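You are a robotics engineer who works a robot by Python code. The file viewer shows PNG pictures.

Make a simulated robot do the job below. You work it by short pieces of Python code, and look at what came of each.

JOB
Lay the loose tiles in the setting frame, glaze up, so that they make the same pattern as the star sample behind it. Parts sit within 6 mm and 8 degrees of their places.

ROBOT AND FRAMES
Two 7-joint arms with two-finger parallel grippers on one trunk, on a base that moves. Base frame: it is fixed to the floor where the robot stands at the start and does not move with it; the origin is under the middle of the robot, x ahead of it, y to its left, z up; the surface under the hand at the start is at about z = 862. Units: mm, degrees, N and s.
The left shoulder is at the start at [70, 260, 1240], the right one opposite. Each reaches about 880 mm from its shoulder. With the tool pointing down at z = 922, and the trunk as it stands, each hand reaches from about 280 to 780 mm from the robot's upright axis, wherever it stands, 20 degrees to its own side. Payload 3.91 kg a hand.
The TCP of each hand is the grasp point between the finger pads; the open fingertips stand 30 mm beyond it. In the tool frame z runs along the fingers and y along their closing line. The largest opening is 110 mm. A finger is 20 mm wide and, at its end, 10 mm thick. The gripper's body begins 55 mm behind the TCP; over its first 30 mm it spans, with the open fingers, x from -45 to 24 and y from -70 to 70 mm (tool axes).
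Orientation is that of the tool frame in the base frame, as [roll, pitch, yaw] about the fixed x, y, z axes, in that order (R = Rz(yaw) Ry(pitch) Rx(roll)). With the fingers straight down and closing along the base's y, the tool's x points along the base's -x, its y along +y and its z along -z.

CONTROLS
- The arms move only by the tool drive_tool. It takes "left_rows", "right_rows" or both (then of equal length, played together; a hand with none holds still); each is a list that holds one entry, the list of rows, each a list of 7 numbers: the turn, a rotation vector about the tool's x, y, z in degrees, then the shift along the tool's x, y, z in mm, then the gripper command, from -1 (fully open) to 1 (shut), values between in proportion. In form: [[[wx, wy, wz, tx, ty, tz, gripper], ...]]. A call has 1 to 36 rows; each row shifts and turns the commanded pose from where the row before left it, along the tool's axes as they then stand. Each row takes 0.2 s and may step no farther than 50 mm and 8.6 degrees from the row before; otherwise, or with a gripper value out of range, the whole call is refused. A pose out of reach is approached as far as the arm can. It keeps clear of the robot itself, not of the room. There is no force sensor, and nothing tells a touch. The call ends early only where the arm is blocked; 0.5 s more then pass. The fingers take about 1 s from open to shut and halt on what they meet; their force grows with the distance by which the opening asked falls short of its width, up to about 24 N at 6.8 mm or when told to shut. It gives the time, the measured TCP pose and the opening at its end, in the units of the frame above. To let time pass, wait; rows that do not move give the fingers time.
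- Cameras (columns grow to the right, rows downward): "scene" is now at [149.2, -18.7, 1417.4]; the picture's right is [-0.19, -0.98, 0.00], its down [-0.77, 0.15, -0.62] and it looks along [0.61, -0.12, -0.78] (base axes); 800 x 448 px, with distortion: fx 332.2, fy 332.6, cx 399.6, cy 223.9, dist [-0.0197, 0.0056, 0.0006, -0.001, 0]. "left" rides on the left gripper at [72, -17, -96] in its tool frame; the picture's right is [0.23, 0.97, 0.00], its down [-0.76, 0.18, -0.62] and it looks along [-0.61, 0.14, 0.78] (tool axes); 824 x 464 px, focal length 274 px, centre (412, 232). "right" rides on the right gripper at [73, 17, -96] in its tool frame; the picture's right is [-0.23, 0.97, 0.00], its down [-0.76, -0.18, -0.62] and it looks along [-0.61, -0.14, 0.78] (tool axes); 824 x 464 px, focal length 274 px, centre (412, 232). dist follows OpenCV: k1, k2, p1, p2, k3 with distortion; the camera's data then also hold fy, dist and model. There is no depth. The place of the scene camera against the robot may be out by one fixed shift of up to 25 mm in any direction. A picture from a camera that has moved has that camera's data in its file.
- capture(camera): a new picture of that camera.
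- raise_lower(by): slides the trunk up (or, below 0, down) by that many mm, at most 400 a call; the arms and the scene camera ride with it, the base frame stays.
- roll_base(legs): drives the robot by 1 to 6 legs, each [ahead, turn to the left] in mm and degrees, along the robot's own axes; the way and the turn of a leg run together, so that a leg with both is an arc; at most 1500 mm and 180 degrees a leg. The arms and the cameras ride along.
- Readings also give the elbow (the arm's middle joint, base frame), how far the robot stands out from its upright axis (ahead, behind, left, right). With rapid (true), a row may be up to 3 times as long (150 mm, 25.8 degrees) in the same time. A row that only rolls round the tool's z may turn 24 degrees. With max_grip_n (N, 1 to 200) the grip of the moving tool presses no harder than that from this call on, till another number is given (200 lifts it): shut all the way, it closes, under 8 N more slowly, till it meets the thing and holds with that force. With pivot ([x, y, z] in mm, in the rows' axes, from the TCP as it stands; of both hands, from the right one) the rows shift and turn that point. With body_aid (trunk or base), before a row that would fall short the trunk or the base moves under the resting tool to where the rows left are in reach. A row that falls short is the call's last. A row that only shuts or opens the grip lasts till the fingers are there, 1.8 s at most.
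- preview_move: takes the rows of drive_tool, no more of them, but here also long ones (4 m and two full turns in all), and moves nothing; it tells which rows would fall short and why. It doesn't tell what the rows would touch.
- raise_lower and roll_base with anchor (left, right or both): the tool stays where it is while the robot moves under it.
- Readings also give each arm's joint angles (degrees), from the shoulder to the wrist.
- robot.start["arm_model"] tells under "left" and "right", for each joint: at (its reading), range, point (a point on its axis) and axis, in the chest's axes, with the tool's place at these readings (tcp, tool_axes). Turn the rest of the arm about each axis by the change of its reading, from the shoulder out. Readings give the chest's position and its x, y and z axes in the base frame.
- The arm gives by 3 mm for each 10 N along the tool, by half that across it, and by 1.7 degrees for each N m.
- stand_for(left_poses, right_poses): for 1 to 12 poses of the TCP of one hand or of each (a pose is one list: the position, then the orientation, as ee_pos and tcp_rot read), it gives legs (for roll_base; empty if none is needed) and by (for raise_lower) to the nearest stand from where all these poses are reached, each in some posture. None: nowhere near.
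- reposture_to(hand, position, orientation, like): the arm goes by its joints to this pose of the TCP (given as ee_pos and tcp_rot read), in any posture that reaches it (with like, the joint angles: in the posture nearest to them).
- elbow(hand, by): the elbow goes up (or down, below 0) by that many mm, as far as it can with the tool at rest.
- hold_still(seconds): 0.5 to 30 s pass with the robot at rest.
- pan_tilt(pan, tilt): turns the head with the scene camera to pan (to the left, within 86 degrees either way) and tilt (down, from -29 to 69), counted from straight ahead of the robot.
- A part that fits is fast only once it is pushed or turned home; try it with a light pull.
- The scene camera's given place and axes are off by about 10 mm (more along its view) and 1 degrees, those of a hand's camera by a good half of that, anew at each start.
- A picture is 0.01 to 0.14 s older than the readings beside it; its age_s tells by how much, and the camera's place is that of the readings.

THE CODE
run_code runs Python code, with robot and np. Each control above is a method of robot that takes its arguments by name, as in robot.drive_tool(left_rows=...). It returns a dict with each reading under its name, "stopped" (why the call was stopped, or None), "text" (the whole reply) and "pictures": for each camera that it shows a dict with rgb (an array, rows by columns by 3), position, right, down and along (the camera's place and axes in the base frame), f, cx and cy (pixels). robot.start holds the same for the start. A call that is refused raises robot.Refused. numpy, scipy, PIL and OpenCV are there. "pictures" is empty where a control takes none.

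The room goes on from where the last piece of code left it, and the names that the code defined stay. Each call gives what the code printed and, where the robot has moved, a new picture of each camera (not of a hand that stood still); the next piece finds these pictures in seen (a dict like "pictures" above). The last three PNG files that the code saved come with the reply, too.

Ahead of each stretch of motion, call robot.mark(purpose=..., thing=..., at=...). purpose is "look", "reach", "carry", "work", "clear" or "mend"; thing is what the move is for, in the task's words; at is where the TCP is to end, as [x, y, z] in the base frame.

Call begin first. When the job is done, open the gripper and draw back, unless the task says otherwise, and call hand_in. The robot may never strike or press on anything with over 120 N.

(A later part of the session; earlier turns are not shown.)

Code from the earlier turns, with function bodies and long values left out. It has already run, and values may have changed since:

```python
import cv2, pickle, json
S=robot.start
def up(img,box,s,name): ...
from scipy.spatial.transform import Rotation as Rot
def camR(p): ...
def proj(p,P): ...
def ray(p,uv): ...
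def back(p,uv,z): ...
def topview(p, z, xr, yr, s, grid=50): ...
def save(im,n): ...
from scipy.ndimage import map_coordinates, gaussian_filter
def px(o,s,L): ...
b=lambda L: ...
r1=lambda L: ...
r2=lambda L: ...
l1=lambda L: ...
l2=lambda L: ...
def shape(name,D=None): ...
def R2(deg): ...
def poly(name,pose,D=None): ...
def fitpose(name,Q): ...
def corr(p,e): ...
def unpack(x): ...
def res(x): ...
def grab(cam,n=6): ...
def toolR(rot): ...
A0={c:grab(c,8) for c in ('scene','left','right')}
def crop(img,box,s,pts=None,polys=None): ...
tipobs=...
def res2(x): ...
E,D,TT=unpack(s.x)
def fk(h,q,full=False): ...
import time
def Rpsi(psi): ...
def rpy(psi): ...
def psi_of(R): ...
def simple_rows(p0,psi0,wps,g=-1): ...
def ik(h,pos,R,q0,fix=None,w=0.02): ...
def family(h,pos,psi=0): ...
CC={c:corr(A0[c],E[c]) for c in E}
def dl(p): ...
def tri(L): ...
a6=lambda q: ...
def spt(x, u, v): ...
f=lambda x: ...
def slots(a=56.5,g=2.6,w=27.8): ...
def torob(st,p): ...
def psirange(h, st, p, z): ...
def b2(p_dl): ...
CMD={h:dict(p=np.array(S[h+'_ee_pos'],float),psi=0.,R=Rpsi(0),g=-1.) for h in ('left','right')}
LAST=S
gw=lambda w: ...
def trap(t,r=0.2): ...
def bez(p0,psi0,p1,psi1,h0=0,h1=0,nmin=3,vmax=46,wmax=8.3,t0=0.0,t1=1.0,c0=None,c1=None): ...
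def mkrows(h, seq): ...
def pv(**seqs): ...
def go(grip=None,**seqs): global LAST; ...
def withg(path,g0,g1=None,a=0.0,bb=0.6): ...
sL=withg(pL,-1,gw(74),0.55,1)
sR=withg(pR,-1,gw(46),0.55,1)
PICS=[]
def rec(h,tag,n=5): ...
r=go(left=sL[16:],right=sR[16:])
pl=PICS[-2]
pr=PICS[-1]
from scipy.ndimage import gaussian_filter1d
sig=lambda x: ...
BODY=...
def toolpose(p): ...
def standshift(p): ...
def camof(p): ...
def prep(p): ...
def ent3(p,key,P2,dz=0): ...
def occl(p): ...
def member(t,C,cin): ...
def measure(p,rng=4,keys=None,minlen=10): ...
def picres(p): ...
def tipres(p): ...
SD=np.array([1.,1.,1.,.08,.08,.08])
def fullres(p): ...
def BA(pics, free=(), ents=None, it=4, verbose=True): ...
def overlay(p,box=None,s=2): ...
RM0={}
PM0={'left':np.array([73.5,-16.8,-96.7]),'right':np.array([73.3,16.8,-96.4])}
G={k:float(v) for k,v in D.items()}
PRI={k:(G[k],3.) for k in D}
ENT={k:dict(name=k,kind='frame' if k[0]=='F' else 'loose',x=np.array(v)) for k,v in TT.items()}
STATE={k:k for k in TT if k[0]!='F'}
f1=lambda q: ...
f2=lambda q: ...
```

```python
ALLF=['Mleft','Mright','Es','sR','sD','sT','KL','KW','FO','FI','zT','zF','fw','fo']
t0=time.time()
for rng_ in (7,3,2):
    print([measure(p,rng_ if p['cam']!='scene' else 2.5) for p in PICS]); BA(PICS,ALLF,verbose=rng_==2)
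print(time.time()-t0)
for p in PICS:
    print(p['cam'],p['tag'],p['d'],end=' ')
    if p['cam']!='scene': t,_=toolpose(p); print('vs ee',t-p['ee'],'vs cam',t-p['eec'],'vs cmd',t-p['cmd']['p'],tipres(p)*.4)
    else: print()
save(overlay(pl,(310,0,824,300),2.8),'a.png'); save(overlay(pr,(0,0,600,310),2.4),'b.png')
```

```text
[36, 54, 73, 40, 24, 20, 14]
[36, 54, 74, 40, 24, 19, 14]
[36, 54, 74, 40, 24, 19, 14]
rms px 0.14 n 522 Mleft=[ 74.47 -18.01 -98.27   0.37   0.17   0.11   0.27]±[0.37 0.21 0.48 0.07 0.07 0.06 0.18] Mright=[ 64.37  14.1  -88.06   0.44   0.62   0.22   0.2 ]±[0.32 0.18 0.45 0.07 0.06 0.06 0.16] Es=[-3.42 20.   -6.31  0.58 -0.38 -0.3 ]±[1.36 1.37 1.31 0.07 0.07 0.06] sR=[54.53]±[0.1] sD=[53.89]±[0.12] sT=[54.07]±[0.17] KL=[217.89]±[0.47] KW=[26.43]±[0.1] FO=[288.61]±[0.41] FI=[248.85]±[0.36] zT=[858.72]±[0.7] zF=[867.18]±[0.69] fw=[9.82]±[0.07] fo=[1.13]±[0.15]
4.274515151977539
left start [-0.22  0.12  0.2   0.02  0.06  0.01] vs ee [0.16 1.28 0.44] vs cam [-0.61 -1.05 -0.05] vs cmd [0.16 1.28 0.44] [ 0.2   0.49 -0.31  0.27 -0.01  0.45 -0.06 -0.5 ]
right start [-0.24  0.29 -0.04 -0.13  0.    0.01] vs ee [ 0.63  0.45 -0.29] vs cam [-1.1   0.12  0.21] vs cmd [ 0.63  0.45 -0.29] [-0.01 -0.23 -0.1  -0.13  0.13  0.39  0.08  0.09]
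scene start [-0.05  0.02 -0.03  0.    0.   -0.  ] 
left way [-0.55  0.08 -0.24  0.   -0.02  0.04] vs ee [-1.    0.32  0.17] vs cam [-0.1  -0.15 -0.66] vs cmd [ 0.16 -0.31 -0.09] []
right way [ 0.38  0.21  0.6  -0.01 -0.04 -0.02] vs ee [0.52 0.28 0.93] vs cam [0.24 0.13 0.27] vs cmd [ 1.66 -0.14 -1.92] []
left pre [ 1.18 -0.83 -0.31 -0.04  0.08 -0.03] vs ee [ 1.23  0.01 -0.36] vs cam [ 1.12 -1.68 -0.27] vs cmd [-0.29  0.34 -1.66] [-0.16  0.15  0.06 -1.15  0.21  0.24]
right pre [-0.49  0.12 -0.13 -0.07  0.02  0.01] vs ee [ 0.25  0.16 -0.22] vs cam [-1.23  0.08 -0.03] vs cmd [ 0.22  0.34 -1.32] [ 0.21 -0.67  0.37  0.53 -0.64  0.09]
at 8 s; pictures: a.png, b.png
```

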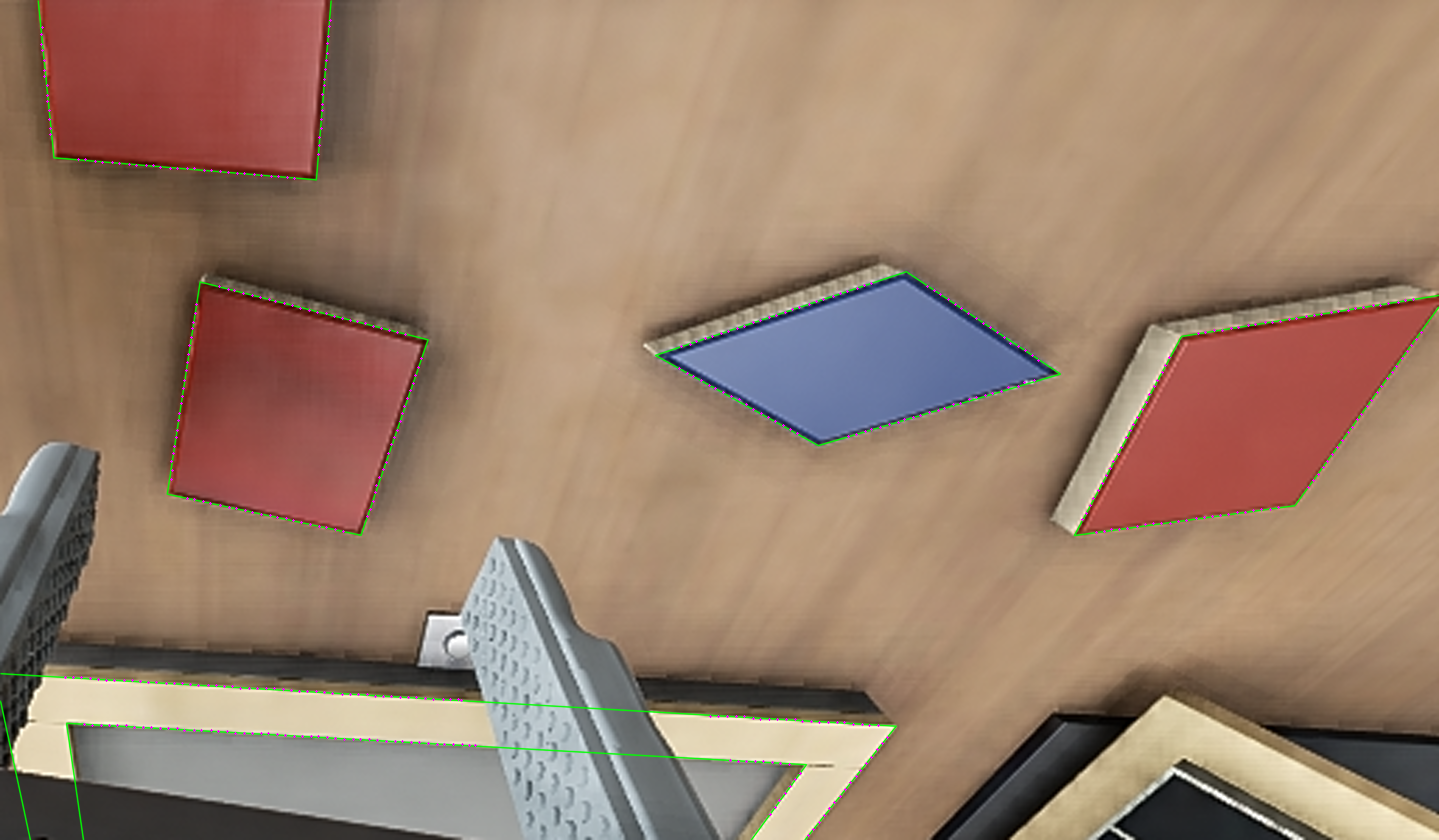

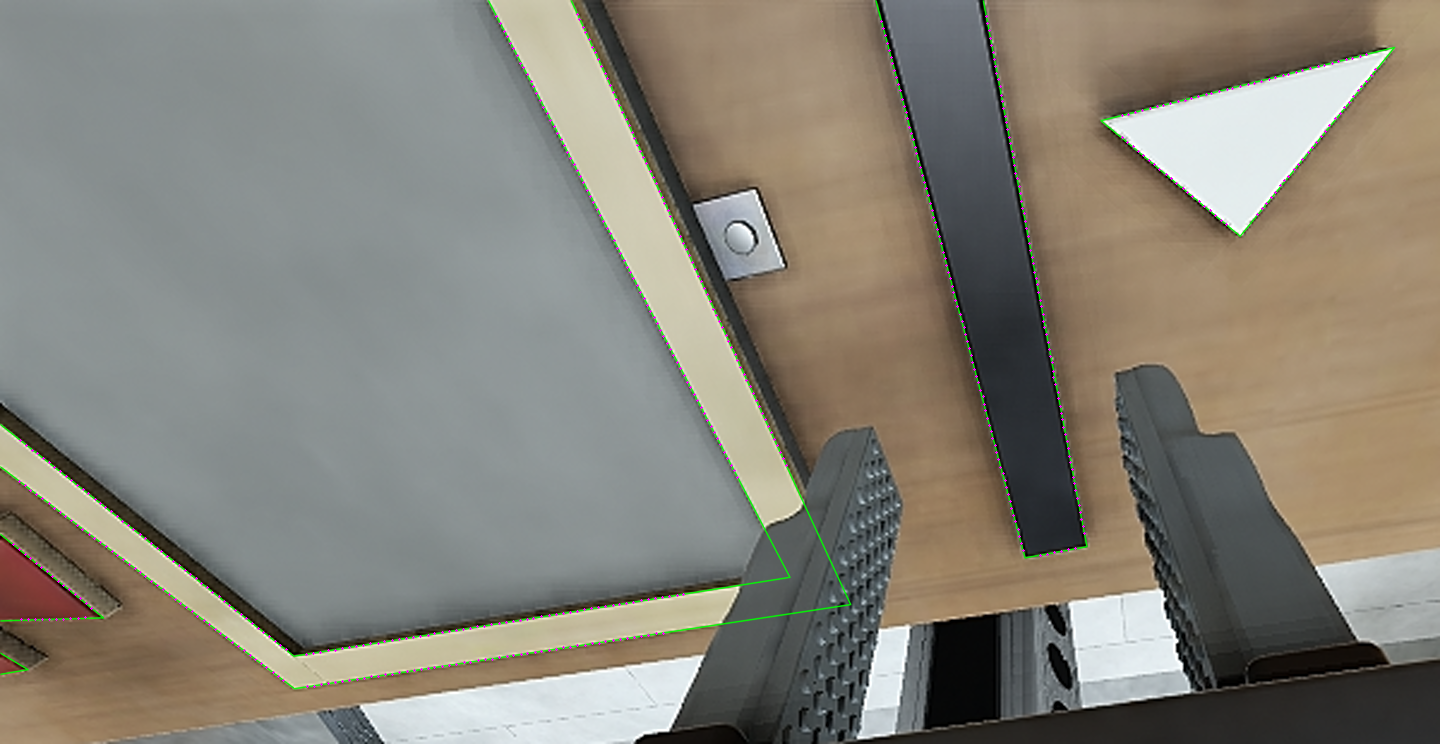

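```python
PRI['fo']=(1.2,1.); PRI['sT']=(53.45,.05)
BA(PICS,ALLF)
def vprof(p,key,i,s0=.25,s1=.75,zs=np.arange(3,-24,-.5)):
    c=camof(p); V=ent3(p,key,None); A,B_=V[i],V[(i+1)%len(V)]; img=p['rgb'].astype(float); out=[]
    for z in zs:
        uv=proj(c,A+np.linspace(s0,s1,60)[:,None]*(B_-A)+[0,0,z]); out.append([map_coordinates(img[...,k],[uv[:,1],uv[:,0]],order=1).mean() for k in range(3)])
    out=np.array(out); g=np.linalg.norm(np.gradient(out,axis=0),axis=1)
    pk=[(round(float((zs[j-1:j+2]*g[j-1:j+2]).sum()/g[j-1:j+2].sum()),1),int(g[j])) for j in range(1,len(zs)-1) if g[j]>g[j-1] and g[j]>=g[j+1] and g[j]>4]
    print(p['cam'],p['tag'],key,i,pk)
def visible_sides(p,key):
    c=camof(p); V=ent3(p,key,None); o=[]
    for i in range(len(V)):
        A,B_=V[i],V[(i+1)%len(V)]; no=np.cross(B_-A,[0,0,1]); no/=np.linalg.norm(no)
        if key=='FI': no=-no
        if (c['position']-A)@no>50: o.append(i)
    return o
for p,k in ((pl,'R1'),(pl,'B3'),(pl,'R3'),(pr,'R3')):
    for i in visible_sides(p,k): vprof(p,k,i)
for i in visible_sides(pl,'FO'): vprof(pl,'FO',i,.05,.25); vprof(pl,'FO',i,.65,.85)
for i in visible_sides(pr,'FO'): vprof(pr,'FO',i,.15,.4)
for i in visible_sides(pr,'FI'): vprof(pr,'FI',i,.2,.7)
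print({k:ENT[k]['x'] for k in ('R3','R2','FO')})
```

```text
rms px 0.14 n 522 Mleft=[ 74.93 -18.16 -99.1    0.36   0.16   0.13   0.29]±[0.39 0.22 0.52 0.07 0.07 0.06 0.18] Mright=[ 64.8   14.16 -88.84   0.44   0.61   0.24   0.23]±[0.34 0.18 0.49 0.07 0.06 0.06 0.16] Es=[-3.33 19.09 -6.19  0.6  -0.34 -0.28]±[1.36 1.37 1.31 0.07 0.07 0.06] sR=[54.42]±[0.09] sD=[53.78]±[0.12] sT=[53.49]±[0.05] KL=[217.32]±[0.43] KW=[26.36]±[0.1] FO=[288.09]±[0.38] FI=[248.4]±[0.34] zT=[860.19]±[0.7] zF=[868.56]±[0.69] fw=[9.88]±[0.07] fo=[1.45]±[0.17]
left pre R1 0 [(0.0, 44), (-2.0, 9), (-8.5, 32), (-11.5, 5), (-15.0, 8)]
left pre R1 1 [(2.6, 15), (1.3, 34), (-0.0, 100), (-1.4, 14), (-3.5, 6), (-8.5, 74), (-10.2, 13), (-12.0, 9)]
left pre B3 1 [(0.0, 55), (-2.0, 11), (-8.5, 39), (-11.1, 5), (-15.0, 8)]
right pre R3 2 [(1.4, 35), (-0.0, 81), (-1.3, 21), (-4.0, 6), (-7.8, 26), (-9.2, 26), (-12.0, 6), (-21.5, 33)]
right pre R3 3 [(-17.0, 4), (-19.0, 4), (-21.0, 4), (-22.5, 5)]
left pre FO 0 [(2.1, 6), (0.0, 68), (-5.0, 17), (-17.0, 16), (-23.0, 6)]
left pre FO 0 [(2.0, 5), (-0.0, 53), (-5.0, 16), (-6.5, 12), (-17.1, 14), (-20.0, 5), (-23.0, 5)]
right pre FO 2 [(-0.0, 37), (-3.5, 6), (-6.5, 16), (-17.0, 7)]
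right pre FI 0 [(1.5, 6), (-0.0, 47), (-5.5, 24), (-8.9, 5), (-10.6, 4)]
right pre FI 1 [(0.0, 62), (-2.5, 4), (-5.5, 19)]
right pre FI 3 []
{'R3': array([526.81,  92.99, -31.17]), 'R2': array([533.1 , 176.78, -21.87]), 'FO': array([ 496.67, -140.13,  -22.12])}
at 8 s; pictures: none, as the robot has not moved
```

```python
G['zP']=G['zT']+12; PRI['zP']=(G['zP'],1.)
def lev(p):
    t,Rt=toolpose(p); return t,psi_of(Rt)
def wrap(a,m=360): return (a+m/2)%m-m/2
def look(h,tag,rng=6,ents=(),n=5,d0=None):
    p=rec(h,tag,n); prep(p)
    for r_ in (rng,3,2):
        k=measure(p,r_); BA([p],ents=[e for e in ents if any(o[0]==e for o in p['obs'])],it=3,verbose=False)
    rr=picres(p)*p['_s'] if p['obs'] else np.zeros(1)
    if h!='scene':
        t,ps=lev(p); print('look',h,tag,'edges',k,'rms %.2f'%np.sqrt(np.mean(rr**2)),'tcp',t,'psi %.2f'%ps,'| vs cmd',t-p['cmd']['p'],'%.2f'%wrap(ps-p['cmd']['psi']),'| vs ee',t-p['ee'])
    return p
def cmdfor(p,pos,psi):
    t,ps=lev(p); return p['cmd']['p']+np.asarray(pos)-t, p['cmd']['psi']+wrap(psi-ps)
def line(h,pos,psi,g,n=3,hold=0,g1=None):
    p0=CMD[h]['p']; s0=CMD[h]['psi']; u=np.arange(1,n+1)/n; u=1-(1-u)**1.6
    ul=np.clip(u*1.6,0,1)
    s=[(np.r_[p0[:2]+(pos[:2]-p0[:2])*b_,p0[2]+(pos[2]-p0[2])*a_],s0+(psi-s0)*b_,g) for a_,b_ in zip(u,ul)]
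    return s+[(np.array(pos),psi,g if g1 is None else g1)]*hold
x=ENT['R3']['x']
pos,ps=cmdfor(pl,[x[0],x[1],G['zT']-4.2+30],x[2]-90); print(pos,ps)
robot.mark(purpose='reach',thing='red square tile',at=pos.tolist())
go(left=line('left',pos,ps,gw(70),4))
p=look('left','grasp R3')
save(overlay(p,(280,40,560,260),5),'a.png')
```

```text
[527.48  93.2  887.37] -121.3596665488529
left t 9.1 pos [527.8, 95.7, 885.3] dpos [ 0.3  2.5 -2.1] drot [ 0.05  0.09 -0.04] psi -121.4 w 69.8 j [99, 6, -127, 91, -54, 8, 53]
look left grasp R3 edges 15 rms 0.19 tcp [527.08  94.17 885.9 ] psi -121.38 | vs cmd [-0.39  0.97 -1.47] -0.02 | vs ee [-0.72 -1.53  0.6 ]
at 9 s; pictures: scene, left, a.png
```

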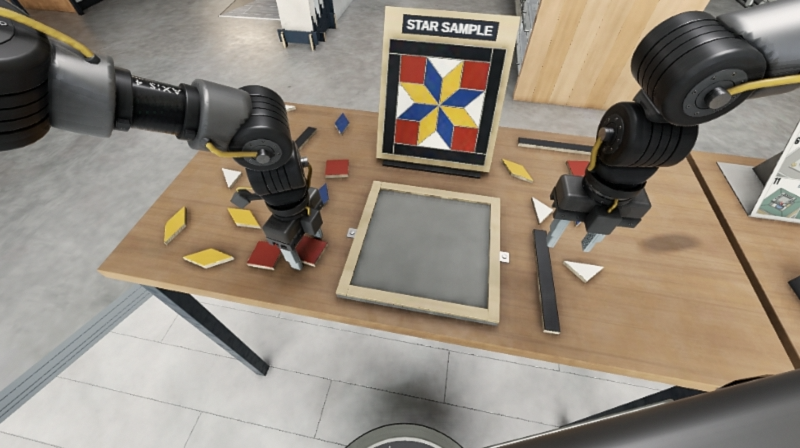

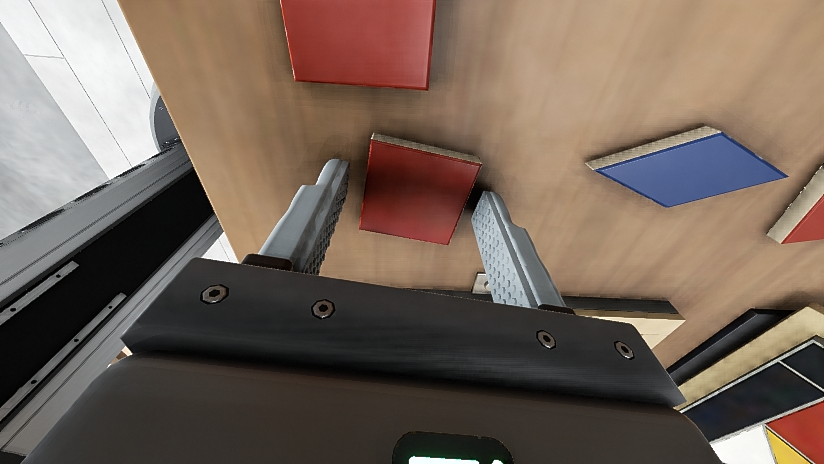

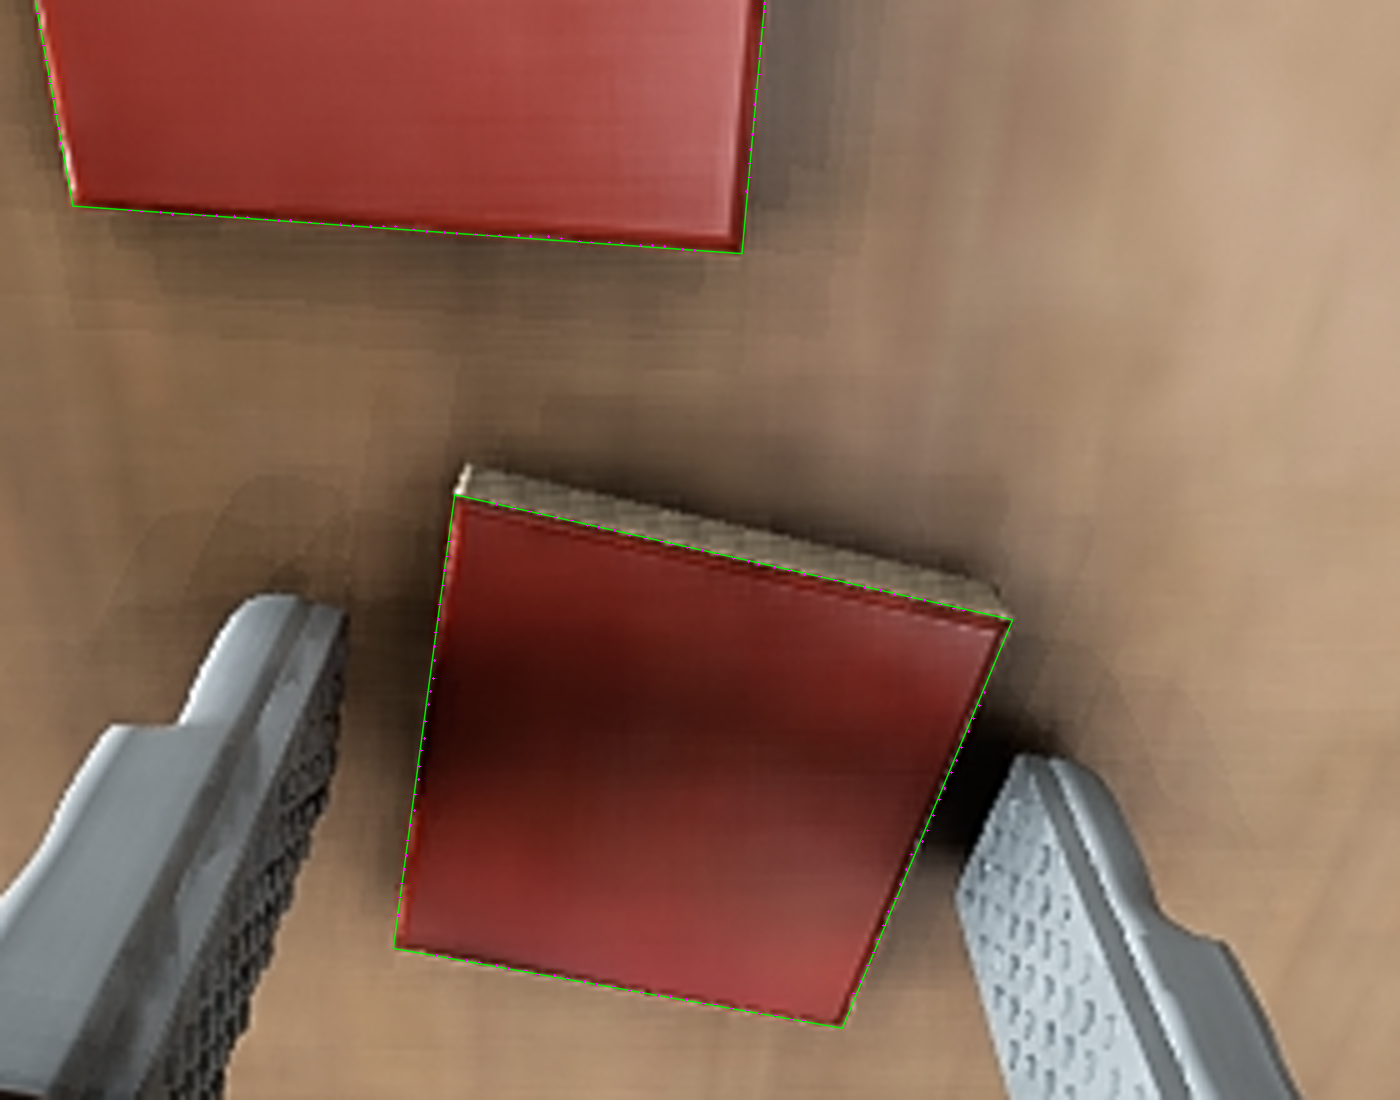

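```python
def close(h,N=12):
    c=CMD[h]; return go(grip=N,**{h:[(c['p'],c['psi'],1.)]})
def mkheld(h,name,p):
    # p: last picture with the tile still loose
    t,ps=lev(p); x=ENT[name]['x']; q=R2(-ps)@(x[:2]-t[:2]); th=wrap(x[2]-ps)
    t0={'R':0,'K':0,'W':0}.get(name[0]); th0=round(th/90)*90 if t0 is not None else round((th-22.5)/45)*45+22.5
    key=name+'h'; x0=np.array([q[0],0,th0,G['zT']-t[2],0,0])
    ENT[key]=dict(name=name,kind='held',hand=h,x=x0.copy(),pri=(x0.copy(),np.array([3,2,2,.5,.5,.5]))); STATE[name]=key; return key
def reheld(name,sd=(2,1,1,.5,.5,.5)):
    k=STATE[name]; e=ENT[k]; k2=k+'h'; ENT[k2]=dict(name=name,kind='held',hand=e['hand'],x=e['x'].copy(),pri=(e['x'].copy(),np.array(sd,float))); STATE[name]=k2; return k2
pg=p
close('left')
k=mkheld('left','R3',pg); print(ENT[k]['x'])
p=look('left','held R3',ents=[k]); print(ENT[k]['x'])
BA(PICS,ALLF); print(ENT[k]['x'],lev(p))
save(overlay(p,(300,90,540,260),5),'a.png')
```

```text
left t 10.4 pos [527.5, 95.3, 885.1] dpos [ 0.   2.1 -2.3] drot [ 0.    0.   -0.04] psi -121.4 w 53.9 j [99, 6, -127, 91, -54, 8, 53]
[  1.15   0.    90.   -25.71   0.     0.  ]
look left held R3 edges 15 rms 0.12 tcp [526.93  93.64 885.62] psi -121.36 | vs cmd [-0.54  0.44 -1.75] 0.00 | vs ee [-0.57 -1.66  0.52]
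[  0.76  -0.43  90.01 -25.72  -0.12   0.16]
rms px 0.13 n 582 Mleft=[ 74.9  -18.17 -99.04   0.37   0.15   0.13   0.32]±[0.34 0.19 0.43 0.06 0.06 0.05 0.17] Mright=[ 64.73  14.15 -88.75   0.44   0.61   0.24   0.2 ]±[0.31 0.18 0.44 0.07 0.06 0.06 0.16] Es=[-3.66 19.24 -6.41  0.6  -0.34 -0.28]±[1.35 1.34 1.29 0.07 0.07 0.06] sR=[54.45]±[0.08] sD=[53.69]±[0.09] sT=[53.49]±[0.05] KL=[217.49]±[0.42] KW=[26.38]±[0.1] FO=[288.32]±[0.36] FI=[248.6]±[0.32] zT=[859.75]±[0.55] zF=[868.18]±[0.54] fw=[9.87]±[0.07] fo=[1.42]±[0.14]
[  0.83  -0.4   90.   -25.81  -0.14   0.18] (array([527.03,  94.3 , 885.39]), np.float64(-121.37113996545894))
at 10 s; pictures: scene, left, a.png
```

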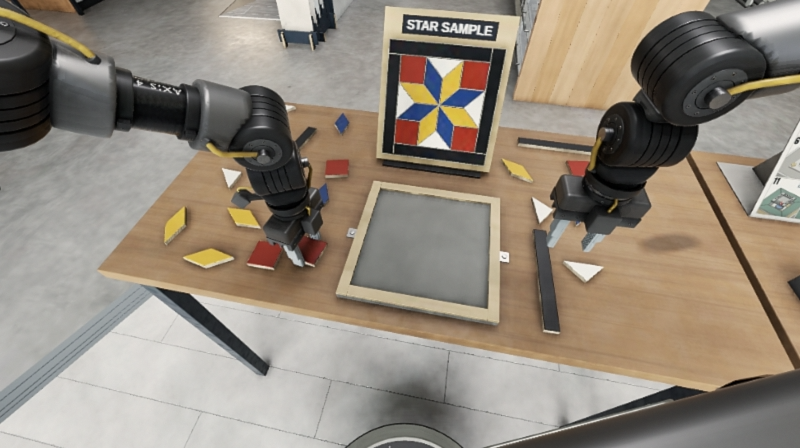

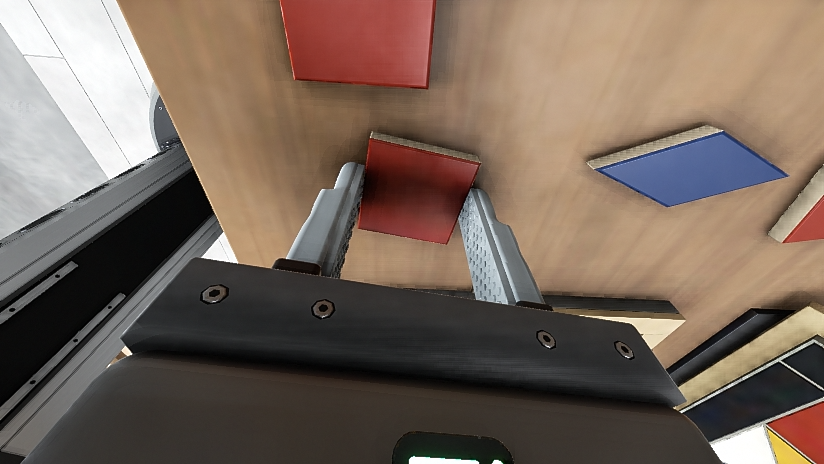

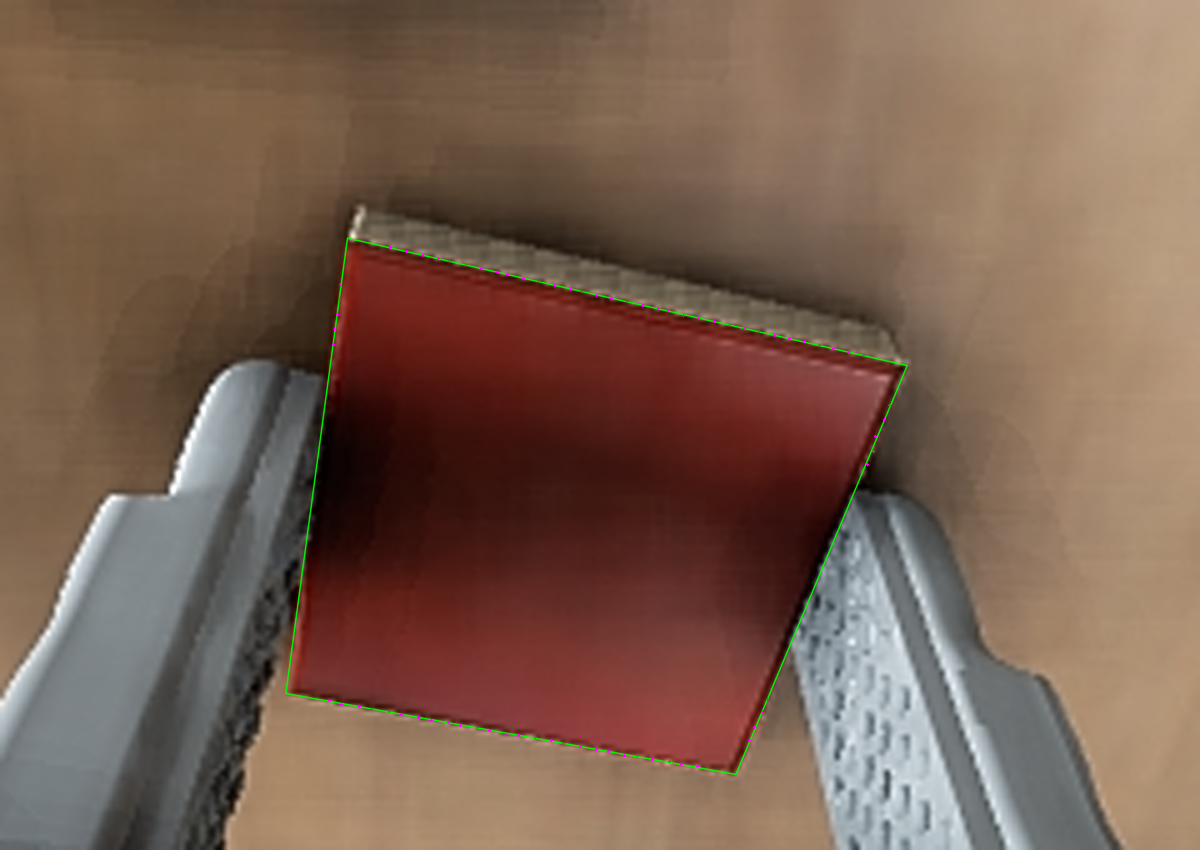

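```python
SL=slots(56.,1.5,28.)
def slotw(s):
    f=ENT['FO']['x']; v=SL[s] if isinstance(s,str) else s; return np.r_[f[:2]+R2(f[2])@v[:2],f[2]+v[2]]
def inframe(x):
    f=ENT['FO']['x']; return np.r_[R2(-f[2])@(x[:2]-f[:2]),wrap(x[2]-f[2])]
SYM={'R':90,'W':360,'K':180,'Y':180,'B':180}
def tcpfor(name,target,psi_near):
    hx=ENT[STATE[name]]['x']; ps=psi_near+wrap(target[2]-hx[2]-psi_near,SYM[name[0]])
    return target[:2]-R2(ps)@hx[:2],ps,G['zP']-hx[3]
def carry_path(h,name,slot,p,psi_near,up=15,h0=70,h1=45):
    xy,ps,z=tcpfor(name,slotw(slot),psi_near); pos,psc=cmdfor(p,[*xy,z+up],ps); psc=psi_near+wrap(psc-psi_near)
    return withg(bez(CMD[h]['p'],CMD[h]['psi'],pos,psc,h0,h1,nmin=7,t0=.08,t1=.95),1.)
s1=carry_path('left','R3','Rs5',p,-112); print(len(s1),s1[-1],pv(left=s1))
for sl in ('Rs3','Rs1','Ys1','Ys3','Ys5','Bs2','Bs4'):
    w_=slotw(sl); out=[]
    for ps in (-45,-120,-200,-260):
        rows=simple_rows(CMD['left']['p'],CMD['left']['psi'],[(w_[0],w_[1],930,ps),(w_[0],w_[1],897,ps)],1)
        t_=robot.preview_move(left_rows=[rows])['text']; out.append('ok' if 'every' in t_ else t_[25:110])
    print(sl,w_.round(0),out)
```

```text
12 (array([ 409.78, -177.49,  914.98]), -112.11370430712299, 1.0) left hand would fall short: row 10, 11 (row 10: joint 2, 5 at its end (1 is at the shoulder); short by 20.0 mm and 1.0 degrees; no clear posture reaches the last pose from here; it does with the tool turned by [-14.0, -6.0, 0.0] degrees about the base axes; with body_aid the robot looks for a place from which the rows are in reach)
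Rs3 [460. -52. -22.] ['ok', 'ok', 'ok', 'ok']
Rs1 [ 585. -103.  -22.] ['t: row 1, 2 (row 1: joint 2 at its end (1 is at the shoulder); short by 22.0 mm and 8', 't: row 1, 2 (row 1: joint 2 at its end (1 is at the shoulder); short by 21.0 mm and 0', 't: row 1, 2 (row 1: joint 2 at its end (1 is at the shoulder); short by 21.0 mm and 8', 't: row 1, 2 (row 1: joint 2 at its end (1 is at the shoulder); short by 23.0 mm and 1']
Ys1 [ 533. -103.   45.] ['ok', 'ok', 'ok', 'ok']
Ys3 [ 460. -103.  135.] ['ok', 'ok', 'ok', 'ok']
Ys5 [ 460. -177.  225.] ['t: row 1, 2 (row 1: joint 2, 5 at its end (1 is at the shoulder); short by 35.0 mm an', 't: row 1, 2 (row 1: joint 2, 5 at its end (1 is at the shoulder); short by 31.0 mm an', 't: row 1, 2 (row 1: joint 2, 5 at its end (1 is at the shoulder); short by 34.0 mm an', 't: row 1, 2 (row 1: joint 2, 5 at its end (1 is at the shoulder); short by 35.0 mm an']
Bs2 [496. -88.  90.] ['ok', 'ok', 'ok', 'ok']
Bs4 [ 445. -140.  180.] ['ok', 'ok', 'ok', 'ok']
at 10 s; pictures: scene
```

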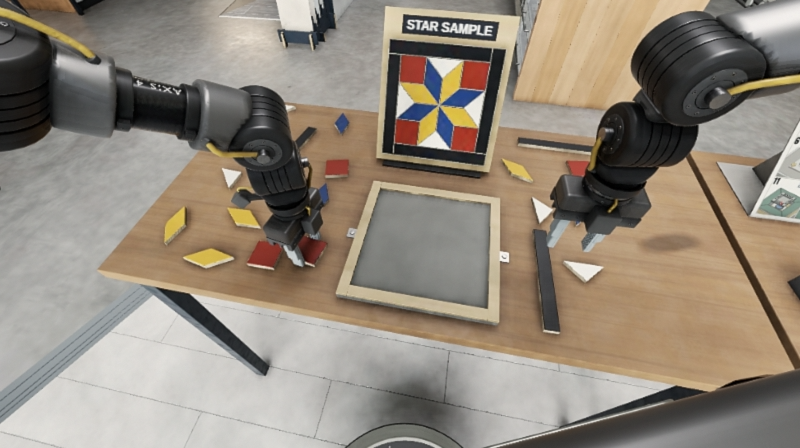

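```python
s1=carry_path('left','R3','Rs3',p,-112); print(len(s1),s1[-1],pv(left=s1))
robot.mark(purpose='carry',thing='red square tile',at=s1[-1][0].tolist())
go(left=s1)
k0=STATE['R3']; k=reheld('R3')
p=look('left','hover R3',ents=[k]); print(ENT[k0]['x'],ENT[k]['x'])
def heldpose(p,name):
    k=p['state'][name]; V=ent3(p,k,np.array([[0,0],[10.,0]])); return np.r_[V[0,:2],np.degrees(np.arctan2(*(V[1]-V[0])[[1,0]]))],V[0,2]
hp,hz=heldpose(p,'R3'); print(inframe(hp),hz,SL['Rs3'])
save(overlay(p,(150,0,824,320),2.2),'a.png')
```

```text
7 (array([460.69, -52.25, 914.98]), -112.11370430712299, 1.0) every row is in reach
left t 12.2 pos [460.7, -49.8, 912.0] dpos [ 0.   2.4 -3. ] drot [-0.22 -0.02  0.11] psi -112.1 w 54.0 j [99, -11, -118, 89, -61, 9, 78]
look left hover R3 edges 10 rms 0.08 tcp [460.71 -50.41 913.16] psi -112.00 | vs cmd [ 0.02  1.83 -1.82] 0.11 | vs ee [ 0.01 -0.61  1.16]
[  0.83  -0.4   90.   -25.81  -0.14   0.18] [  0.96  -0.43  90.04 -25.99  -0.14   0.06]
[-67.39  68.21   0.16] 887.1813731944469 [-67.6  67.6   0. ]
at 12 s; pictures: scene, left, a.png
```

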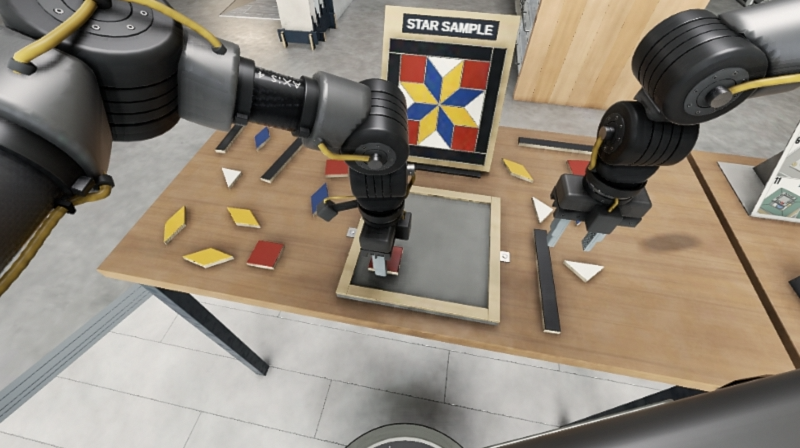

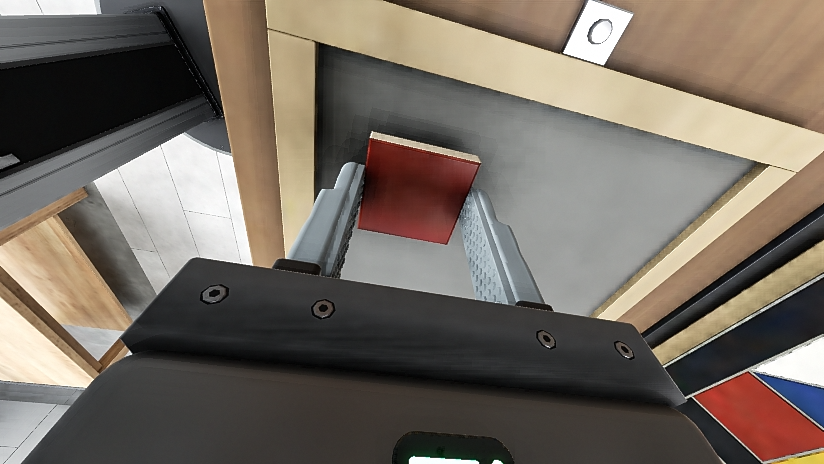

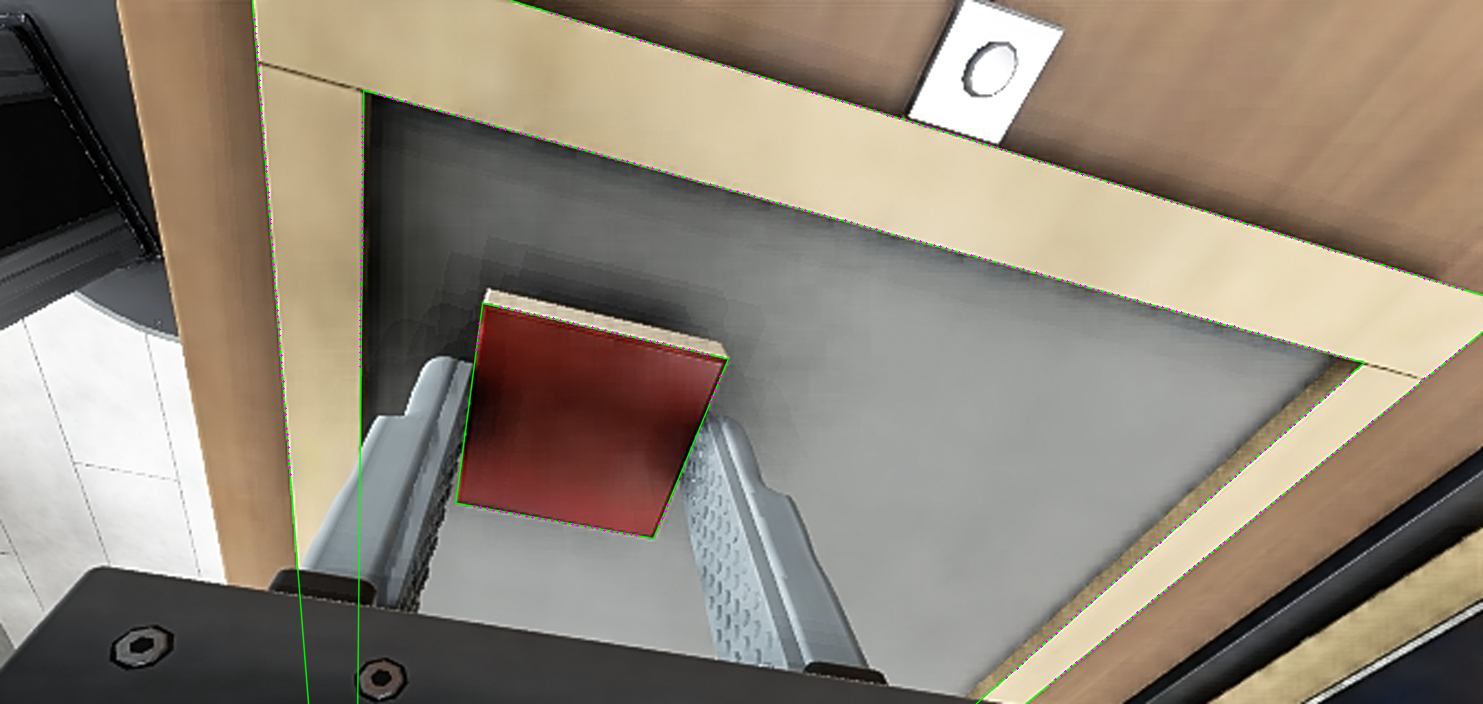

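```python
def lower_cmd(p,name,target,dz):
    hp,hz=heldpose(p,name); t,ps=lev(p); tw=slotw(target); dth=wrap(tw[2]-hp[2],SYM[name[0]])
    xy=tw[:2]-R2(dth)@(hp[:2]-t[:2])
    return cmdfor(p,[*xy,t[2]+G['zP']+dz-hz],ps+dth)
def report(p,name,target):
    hp,hz=heldpose(p,name); tg=SL[target] if isinstance(target,str) else target; e=inframe(hp)-tg; e[2]=wrap(e[2],SYM[name[0]])
    print(name,'err in frame',e,'height above seat %.2f'%(hz-G['zP']),'in hand',ENT[p['state'][name]]['x']); return e,hz-G['zP']
BA(PICS,ALLF,verbose=False); report(p,'R3','Rs3')
pos,ps=lower_cmd(p,'R3','Rs3',0.3)
robot.mark(purpose='carry',thing='red square tile',at=pos.tolist())
go(left=line('left',pos,ps,1.,3))
k=reheld('R3',(1,.5,.5,.3,.3,.3)); p=look('left','down R3',ents=[k]); report(p,'R3','Rs3')
```

```text
R3 err in frame [0.2  0.61 0.16] height above seat 14.84 in hand [  0.95  -0.43  90.04 -25.95  -0.13   0.05]
left t 13.2 pos [460.7, -51.3, 899.1] dpos [ 0.4  1.4 -1.3] drot [-0.22 -0.02  0.18] psi -112.3 w 54.0 j [97, -12, -120, 87, -59, 9, 77]
look left down R3 edges 10 rms 0.14 tcp [459.98 -51.81 898.6 ] psi -112.10 | vs cmd [-0.3   0.92 -1.83] 0.18 | vs ee [-0.72 -0.51 -0.5 ]
R3 err in frame [ 0.04 -1.06  0.04] height above seat 0.40 in hand [  0.97  -0.46  90.02 -26.02  -0.15  -0.04]
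at 13 s; pictures: scene, left
```

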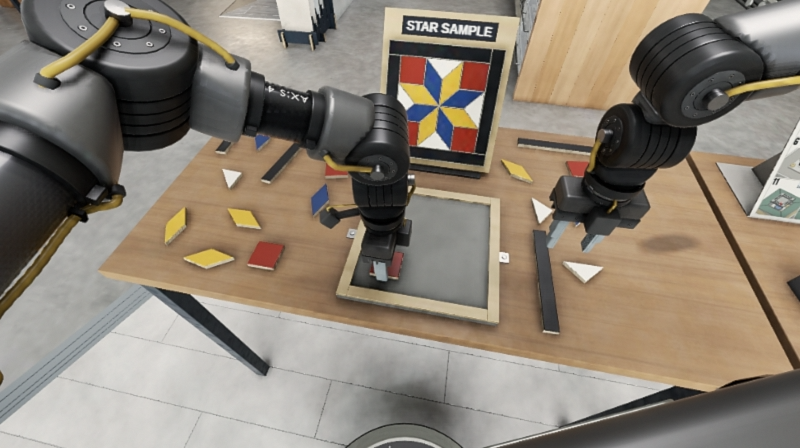

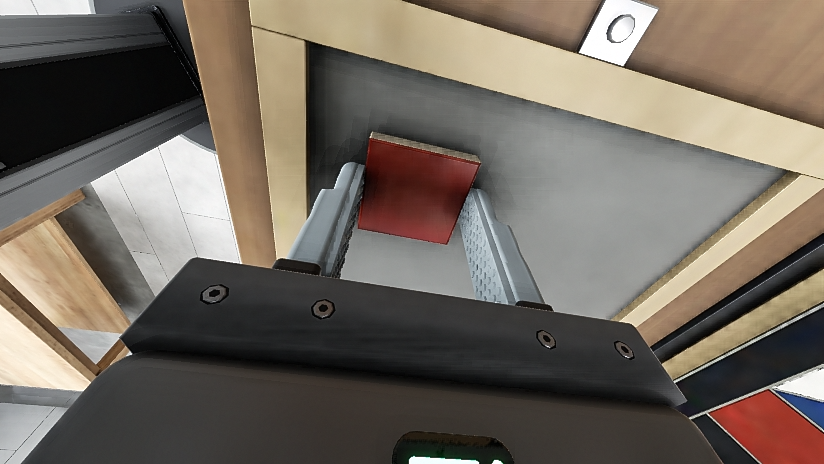

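```python
pos,ps=lower_cmd(p,'R3','Rs3',0.0); print(pos-CMD['left']['p'])
go(left=[(pos,ps,1.)])
k=reheld('R3',(1,.5,.5,.3,.3,.3)); p=look('left','down2 R3',ents=[k]); report(p,'R3','Rs3')
```

```text
[ 0.36  0.99 -0.4 ]
left t 13.6 pos [461.0, -51.5, 899.6] dpos [ 0.4  0.2 -0.4] drot [-0.22 -0.02  0.22] psi -112.3 w 54.0 j [98, -12, -119, 87, -59, 9, 77]
look left down2 R3 edges 10 rms 0.14 tcp [460.54 -51.08 899.45] psi -112.09 | vs cmd [-0.1   0.66 -0.58] 0.23 | vs ee [-0.46  0.42 -0.15]
R3 err in frame [ 0.33 -0.21  0.05] height above seat 1.19 in hand [  1.01  -0.42  90.02 -26.08  -0.16  -0.11]
at 14 s; pictures: scene
```

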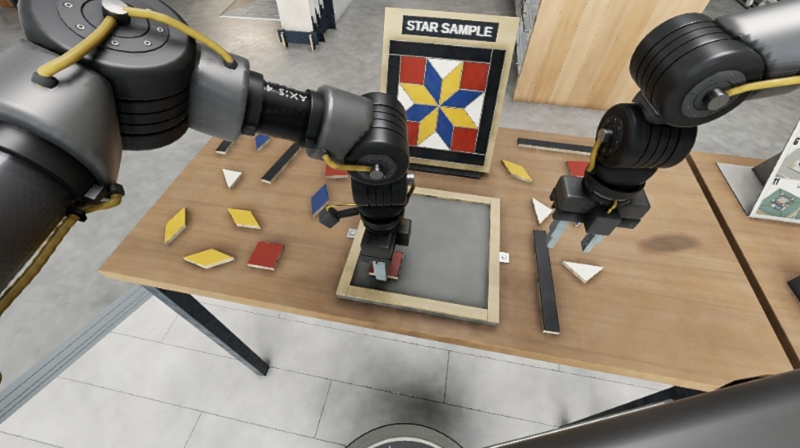

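```python
print(LAST['chest position'],LAST['trunk travel left (down, up)'],LAST['left_elbow'])
p=look('left','same R3'); report(p,'R3','Rs3')
LAST=robot.hold_still(seconds=0.8); print(LAST['time'],LAST['left_ee_pos'],LAST['chest position'],LAST['left_elbow'],LAST['left_joint angles'])
p=look('left','still R3'); report(p,'R3','Rs3')
```

```text
[0.1, -0.1, 1244.8] [-750.0, 190.0] [436.8, 157.6, 1271.0]
look left same R3 edges 10 rms 0.15 tcp [460.54 -51.08 899.45] psi -112.09 | vs cmd [-0.1   0.66 -0.58] 0.23 | vs ee [-0.46  0.42 -0.15]
R3 err in frame [ 0.33 -0.21  0.05] height above seat 1.19 in hand [  1.01  -0.42  90.02 -26.08  -0.16  -0.11]
14.4 [461.3, -51.6, 899.2] [0.2, 0.0, 1244.8] [434.5, 158.6, 1272.7] [97.5, -11.6, -119.4, 87.3, -59.1, 8.6, 77.3]
look left still R3 edges 10 rms 0.10 tcp [460.86 -51.13 899.08] psi -112.09 | vs cmd [ 0.21  0.61 -0.96] 0.23 | vs ee [-0.44  0.47 -0.12]
R3 err in frame [ 0.63 -0.14  0.05] height above seat 0.81 in hand [  1.01  -0.42  90.02 -26.08  -0.16  -0.11]
at 14 s; pictures: scene
```

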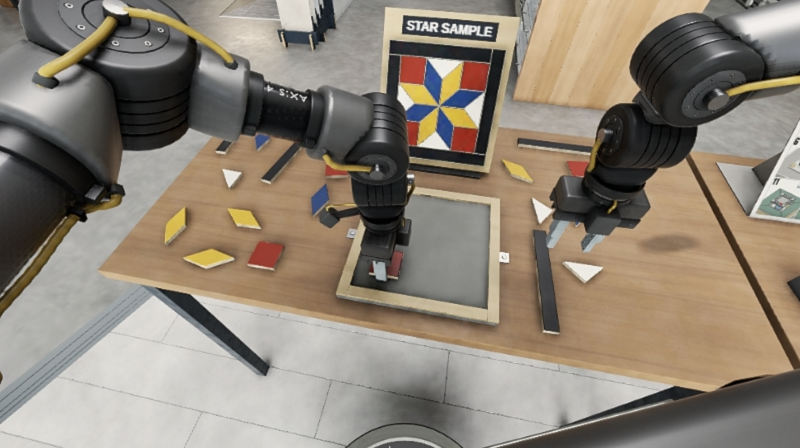

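```python
WID={'R':54.5,'Y':38.1,'B':38.1,'W':37.8,'K':26.5}
def placed(name,p):
    hp,hz=heldpose(p,name); key=name+'p'
    while key in ENT: key+='p'
    ENT[key]=dict(name=name,kind='placed',x=hp.copy(),pri=(hp.copy(),np.array([3,3,3.]))); STATE[name]=key; return key
ASSIGN={}
def perr(name):
    e=inframe(ENT[STATE[name]]['x'])-SL[ASSIGN[name]]; e[2]=wrap(e[2],SYM[name[0]]); return e
pos,ps=lower_cmd(p,'R3','Rs3',0.2)
go(left=[(pos,ps,1.),(pos,ps,1.),(pos,ps,gw(64))])
k=placed('R3',p); ASSIGN['R3']='Rs3'
p=look('left','open R3',ents=[k]); BA(PICS,ALLF+['zP']); print(perr('R3'),lev(p))
save(overlay(p,(280,60,540,270),4),'a.png')
```

```text
left t 15.3 pos [461.0, -51.1, 898.2] dpos [ 0.9  0.3 -1.2] drot [-0.22 -0.02  0.27] psi -112.4 w 64.0 j [97, -12, -119, 87, -59, 8, 77]
look left open R3 edges 10 rms 0.21 tcp [460.17 -51.35 898.62] psi -112.09 | vs cmd [ 0.06  0.02 -0.8 ] 0.28 | vs ee [-0.83 -0.25  0.42]
rms px 0.11 n 702 Mleft=[ 75.15 -18.2  -99.25   0.41   0.15   0.13   0.46]±[0.26 0.16 0.28 0.04 0.05 0.05 0.14] Mright=[ 64.76  14.17 -88.81   0.43   0.62   0.23   0.22]±[0.28 0.18 0.38 0.07 0.06 0.05 0.15] Es=[-4.21 19.26 -6.19  0.6  -0.35 -0.29]±[1.32 1.31 1.26 0.07 0.07 0.06] sR=[54.44]±[0.08] sD=[53.69]±[0.09] sT=[53.49]±[0.05] KL=[217.47]±[0.42] KW=[26.38]±[0.1] FO=[288.26]±[0.34] FI=[248.52]±[0.3] zT=[859.68]±[0.35] zF=[868.11]±[0.35] fw=[9.87]±[0.06] fo=[1.44]±[0.11] zP=[871.77]±[0.42]
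[-0.14 -0.52  0.08] (array([460.22, -51.08, 898.48]), np.float64(-112.09805978825548))
at 15 s; pictures: scene, left, a.png
```

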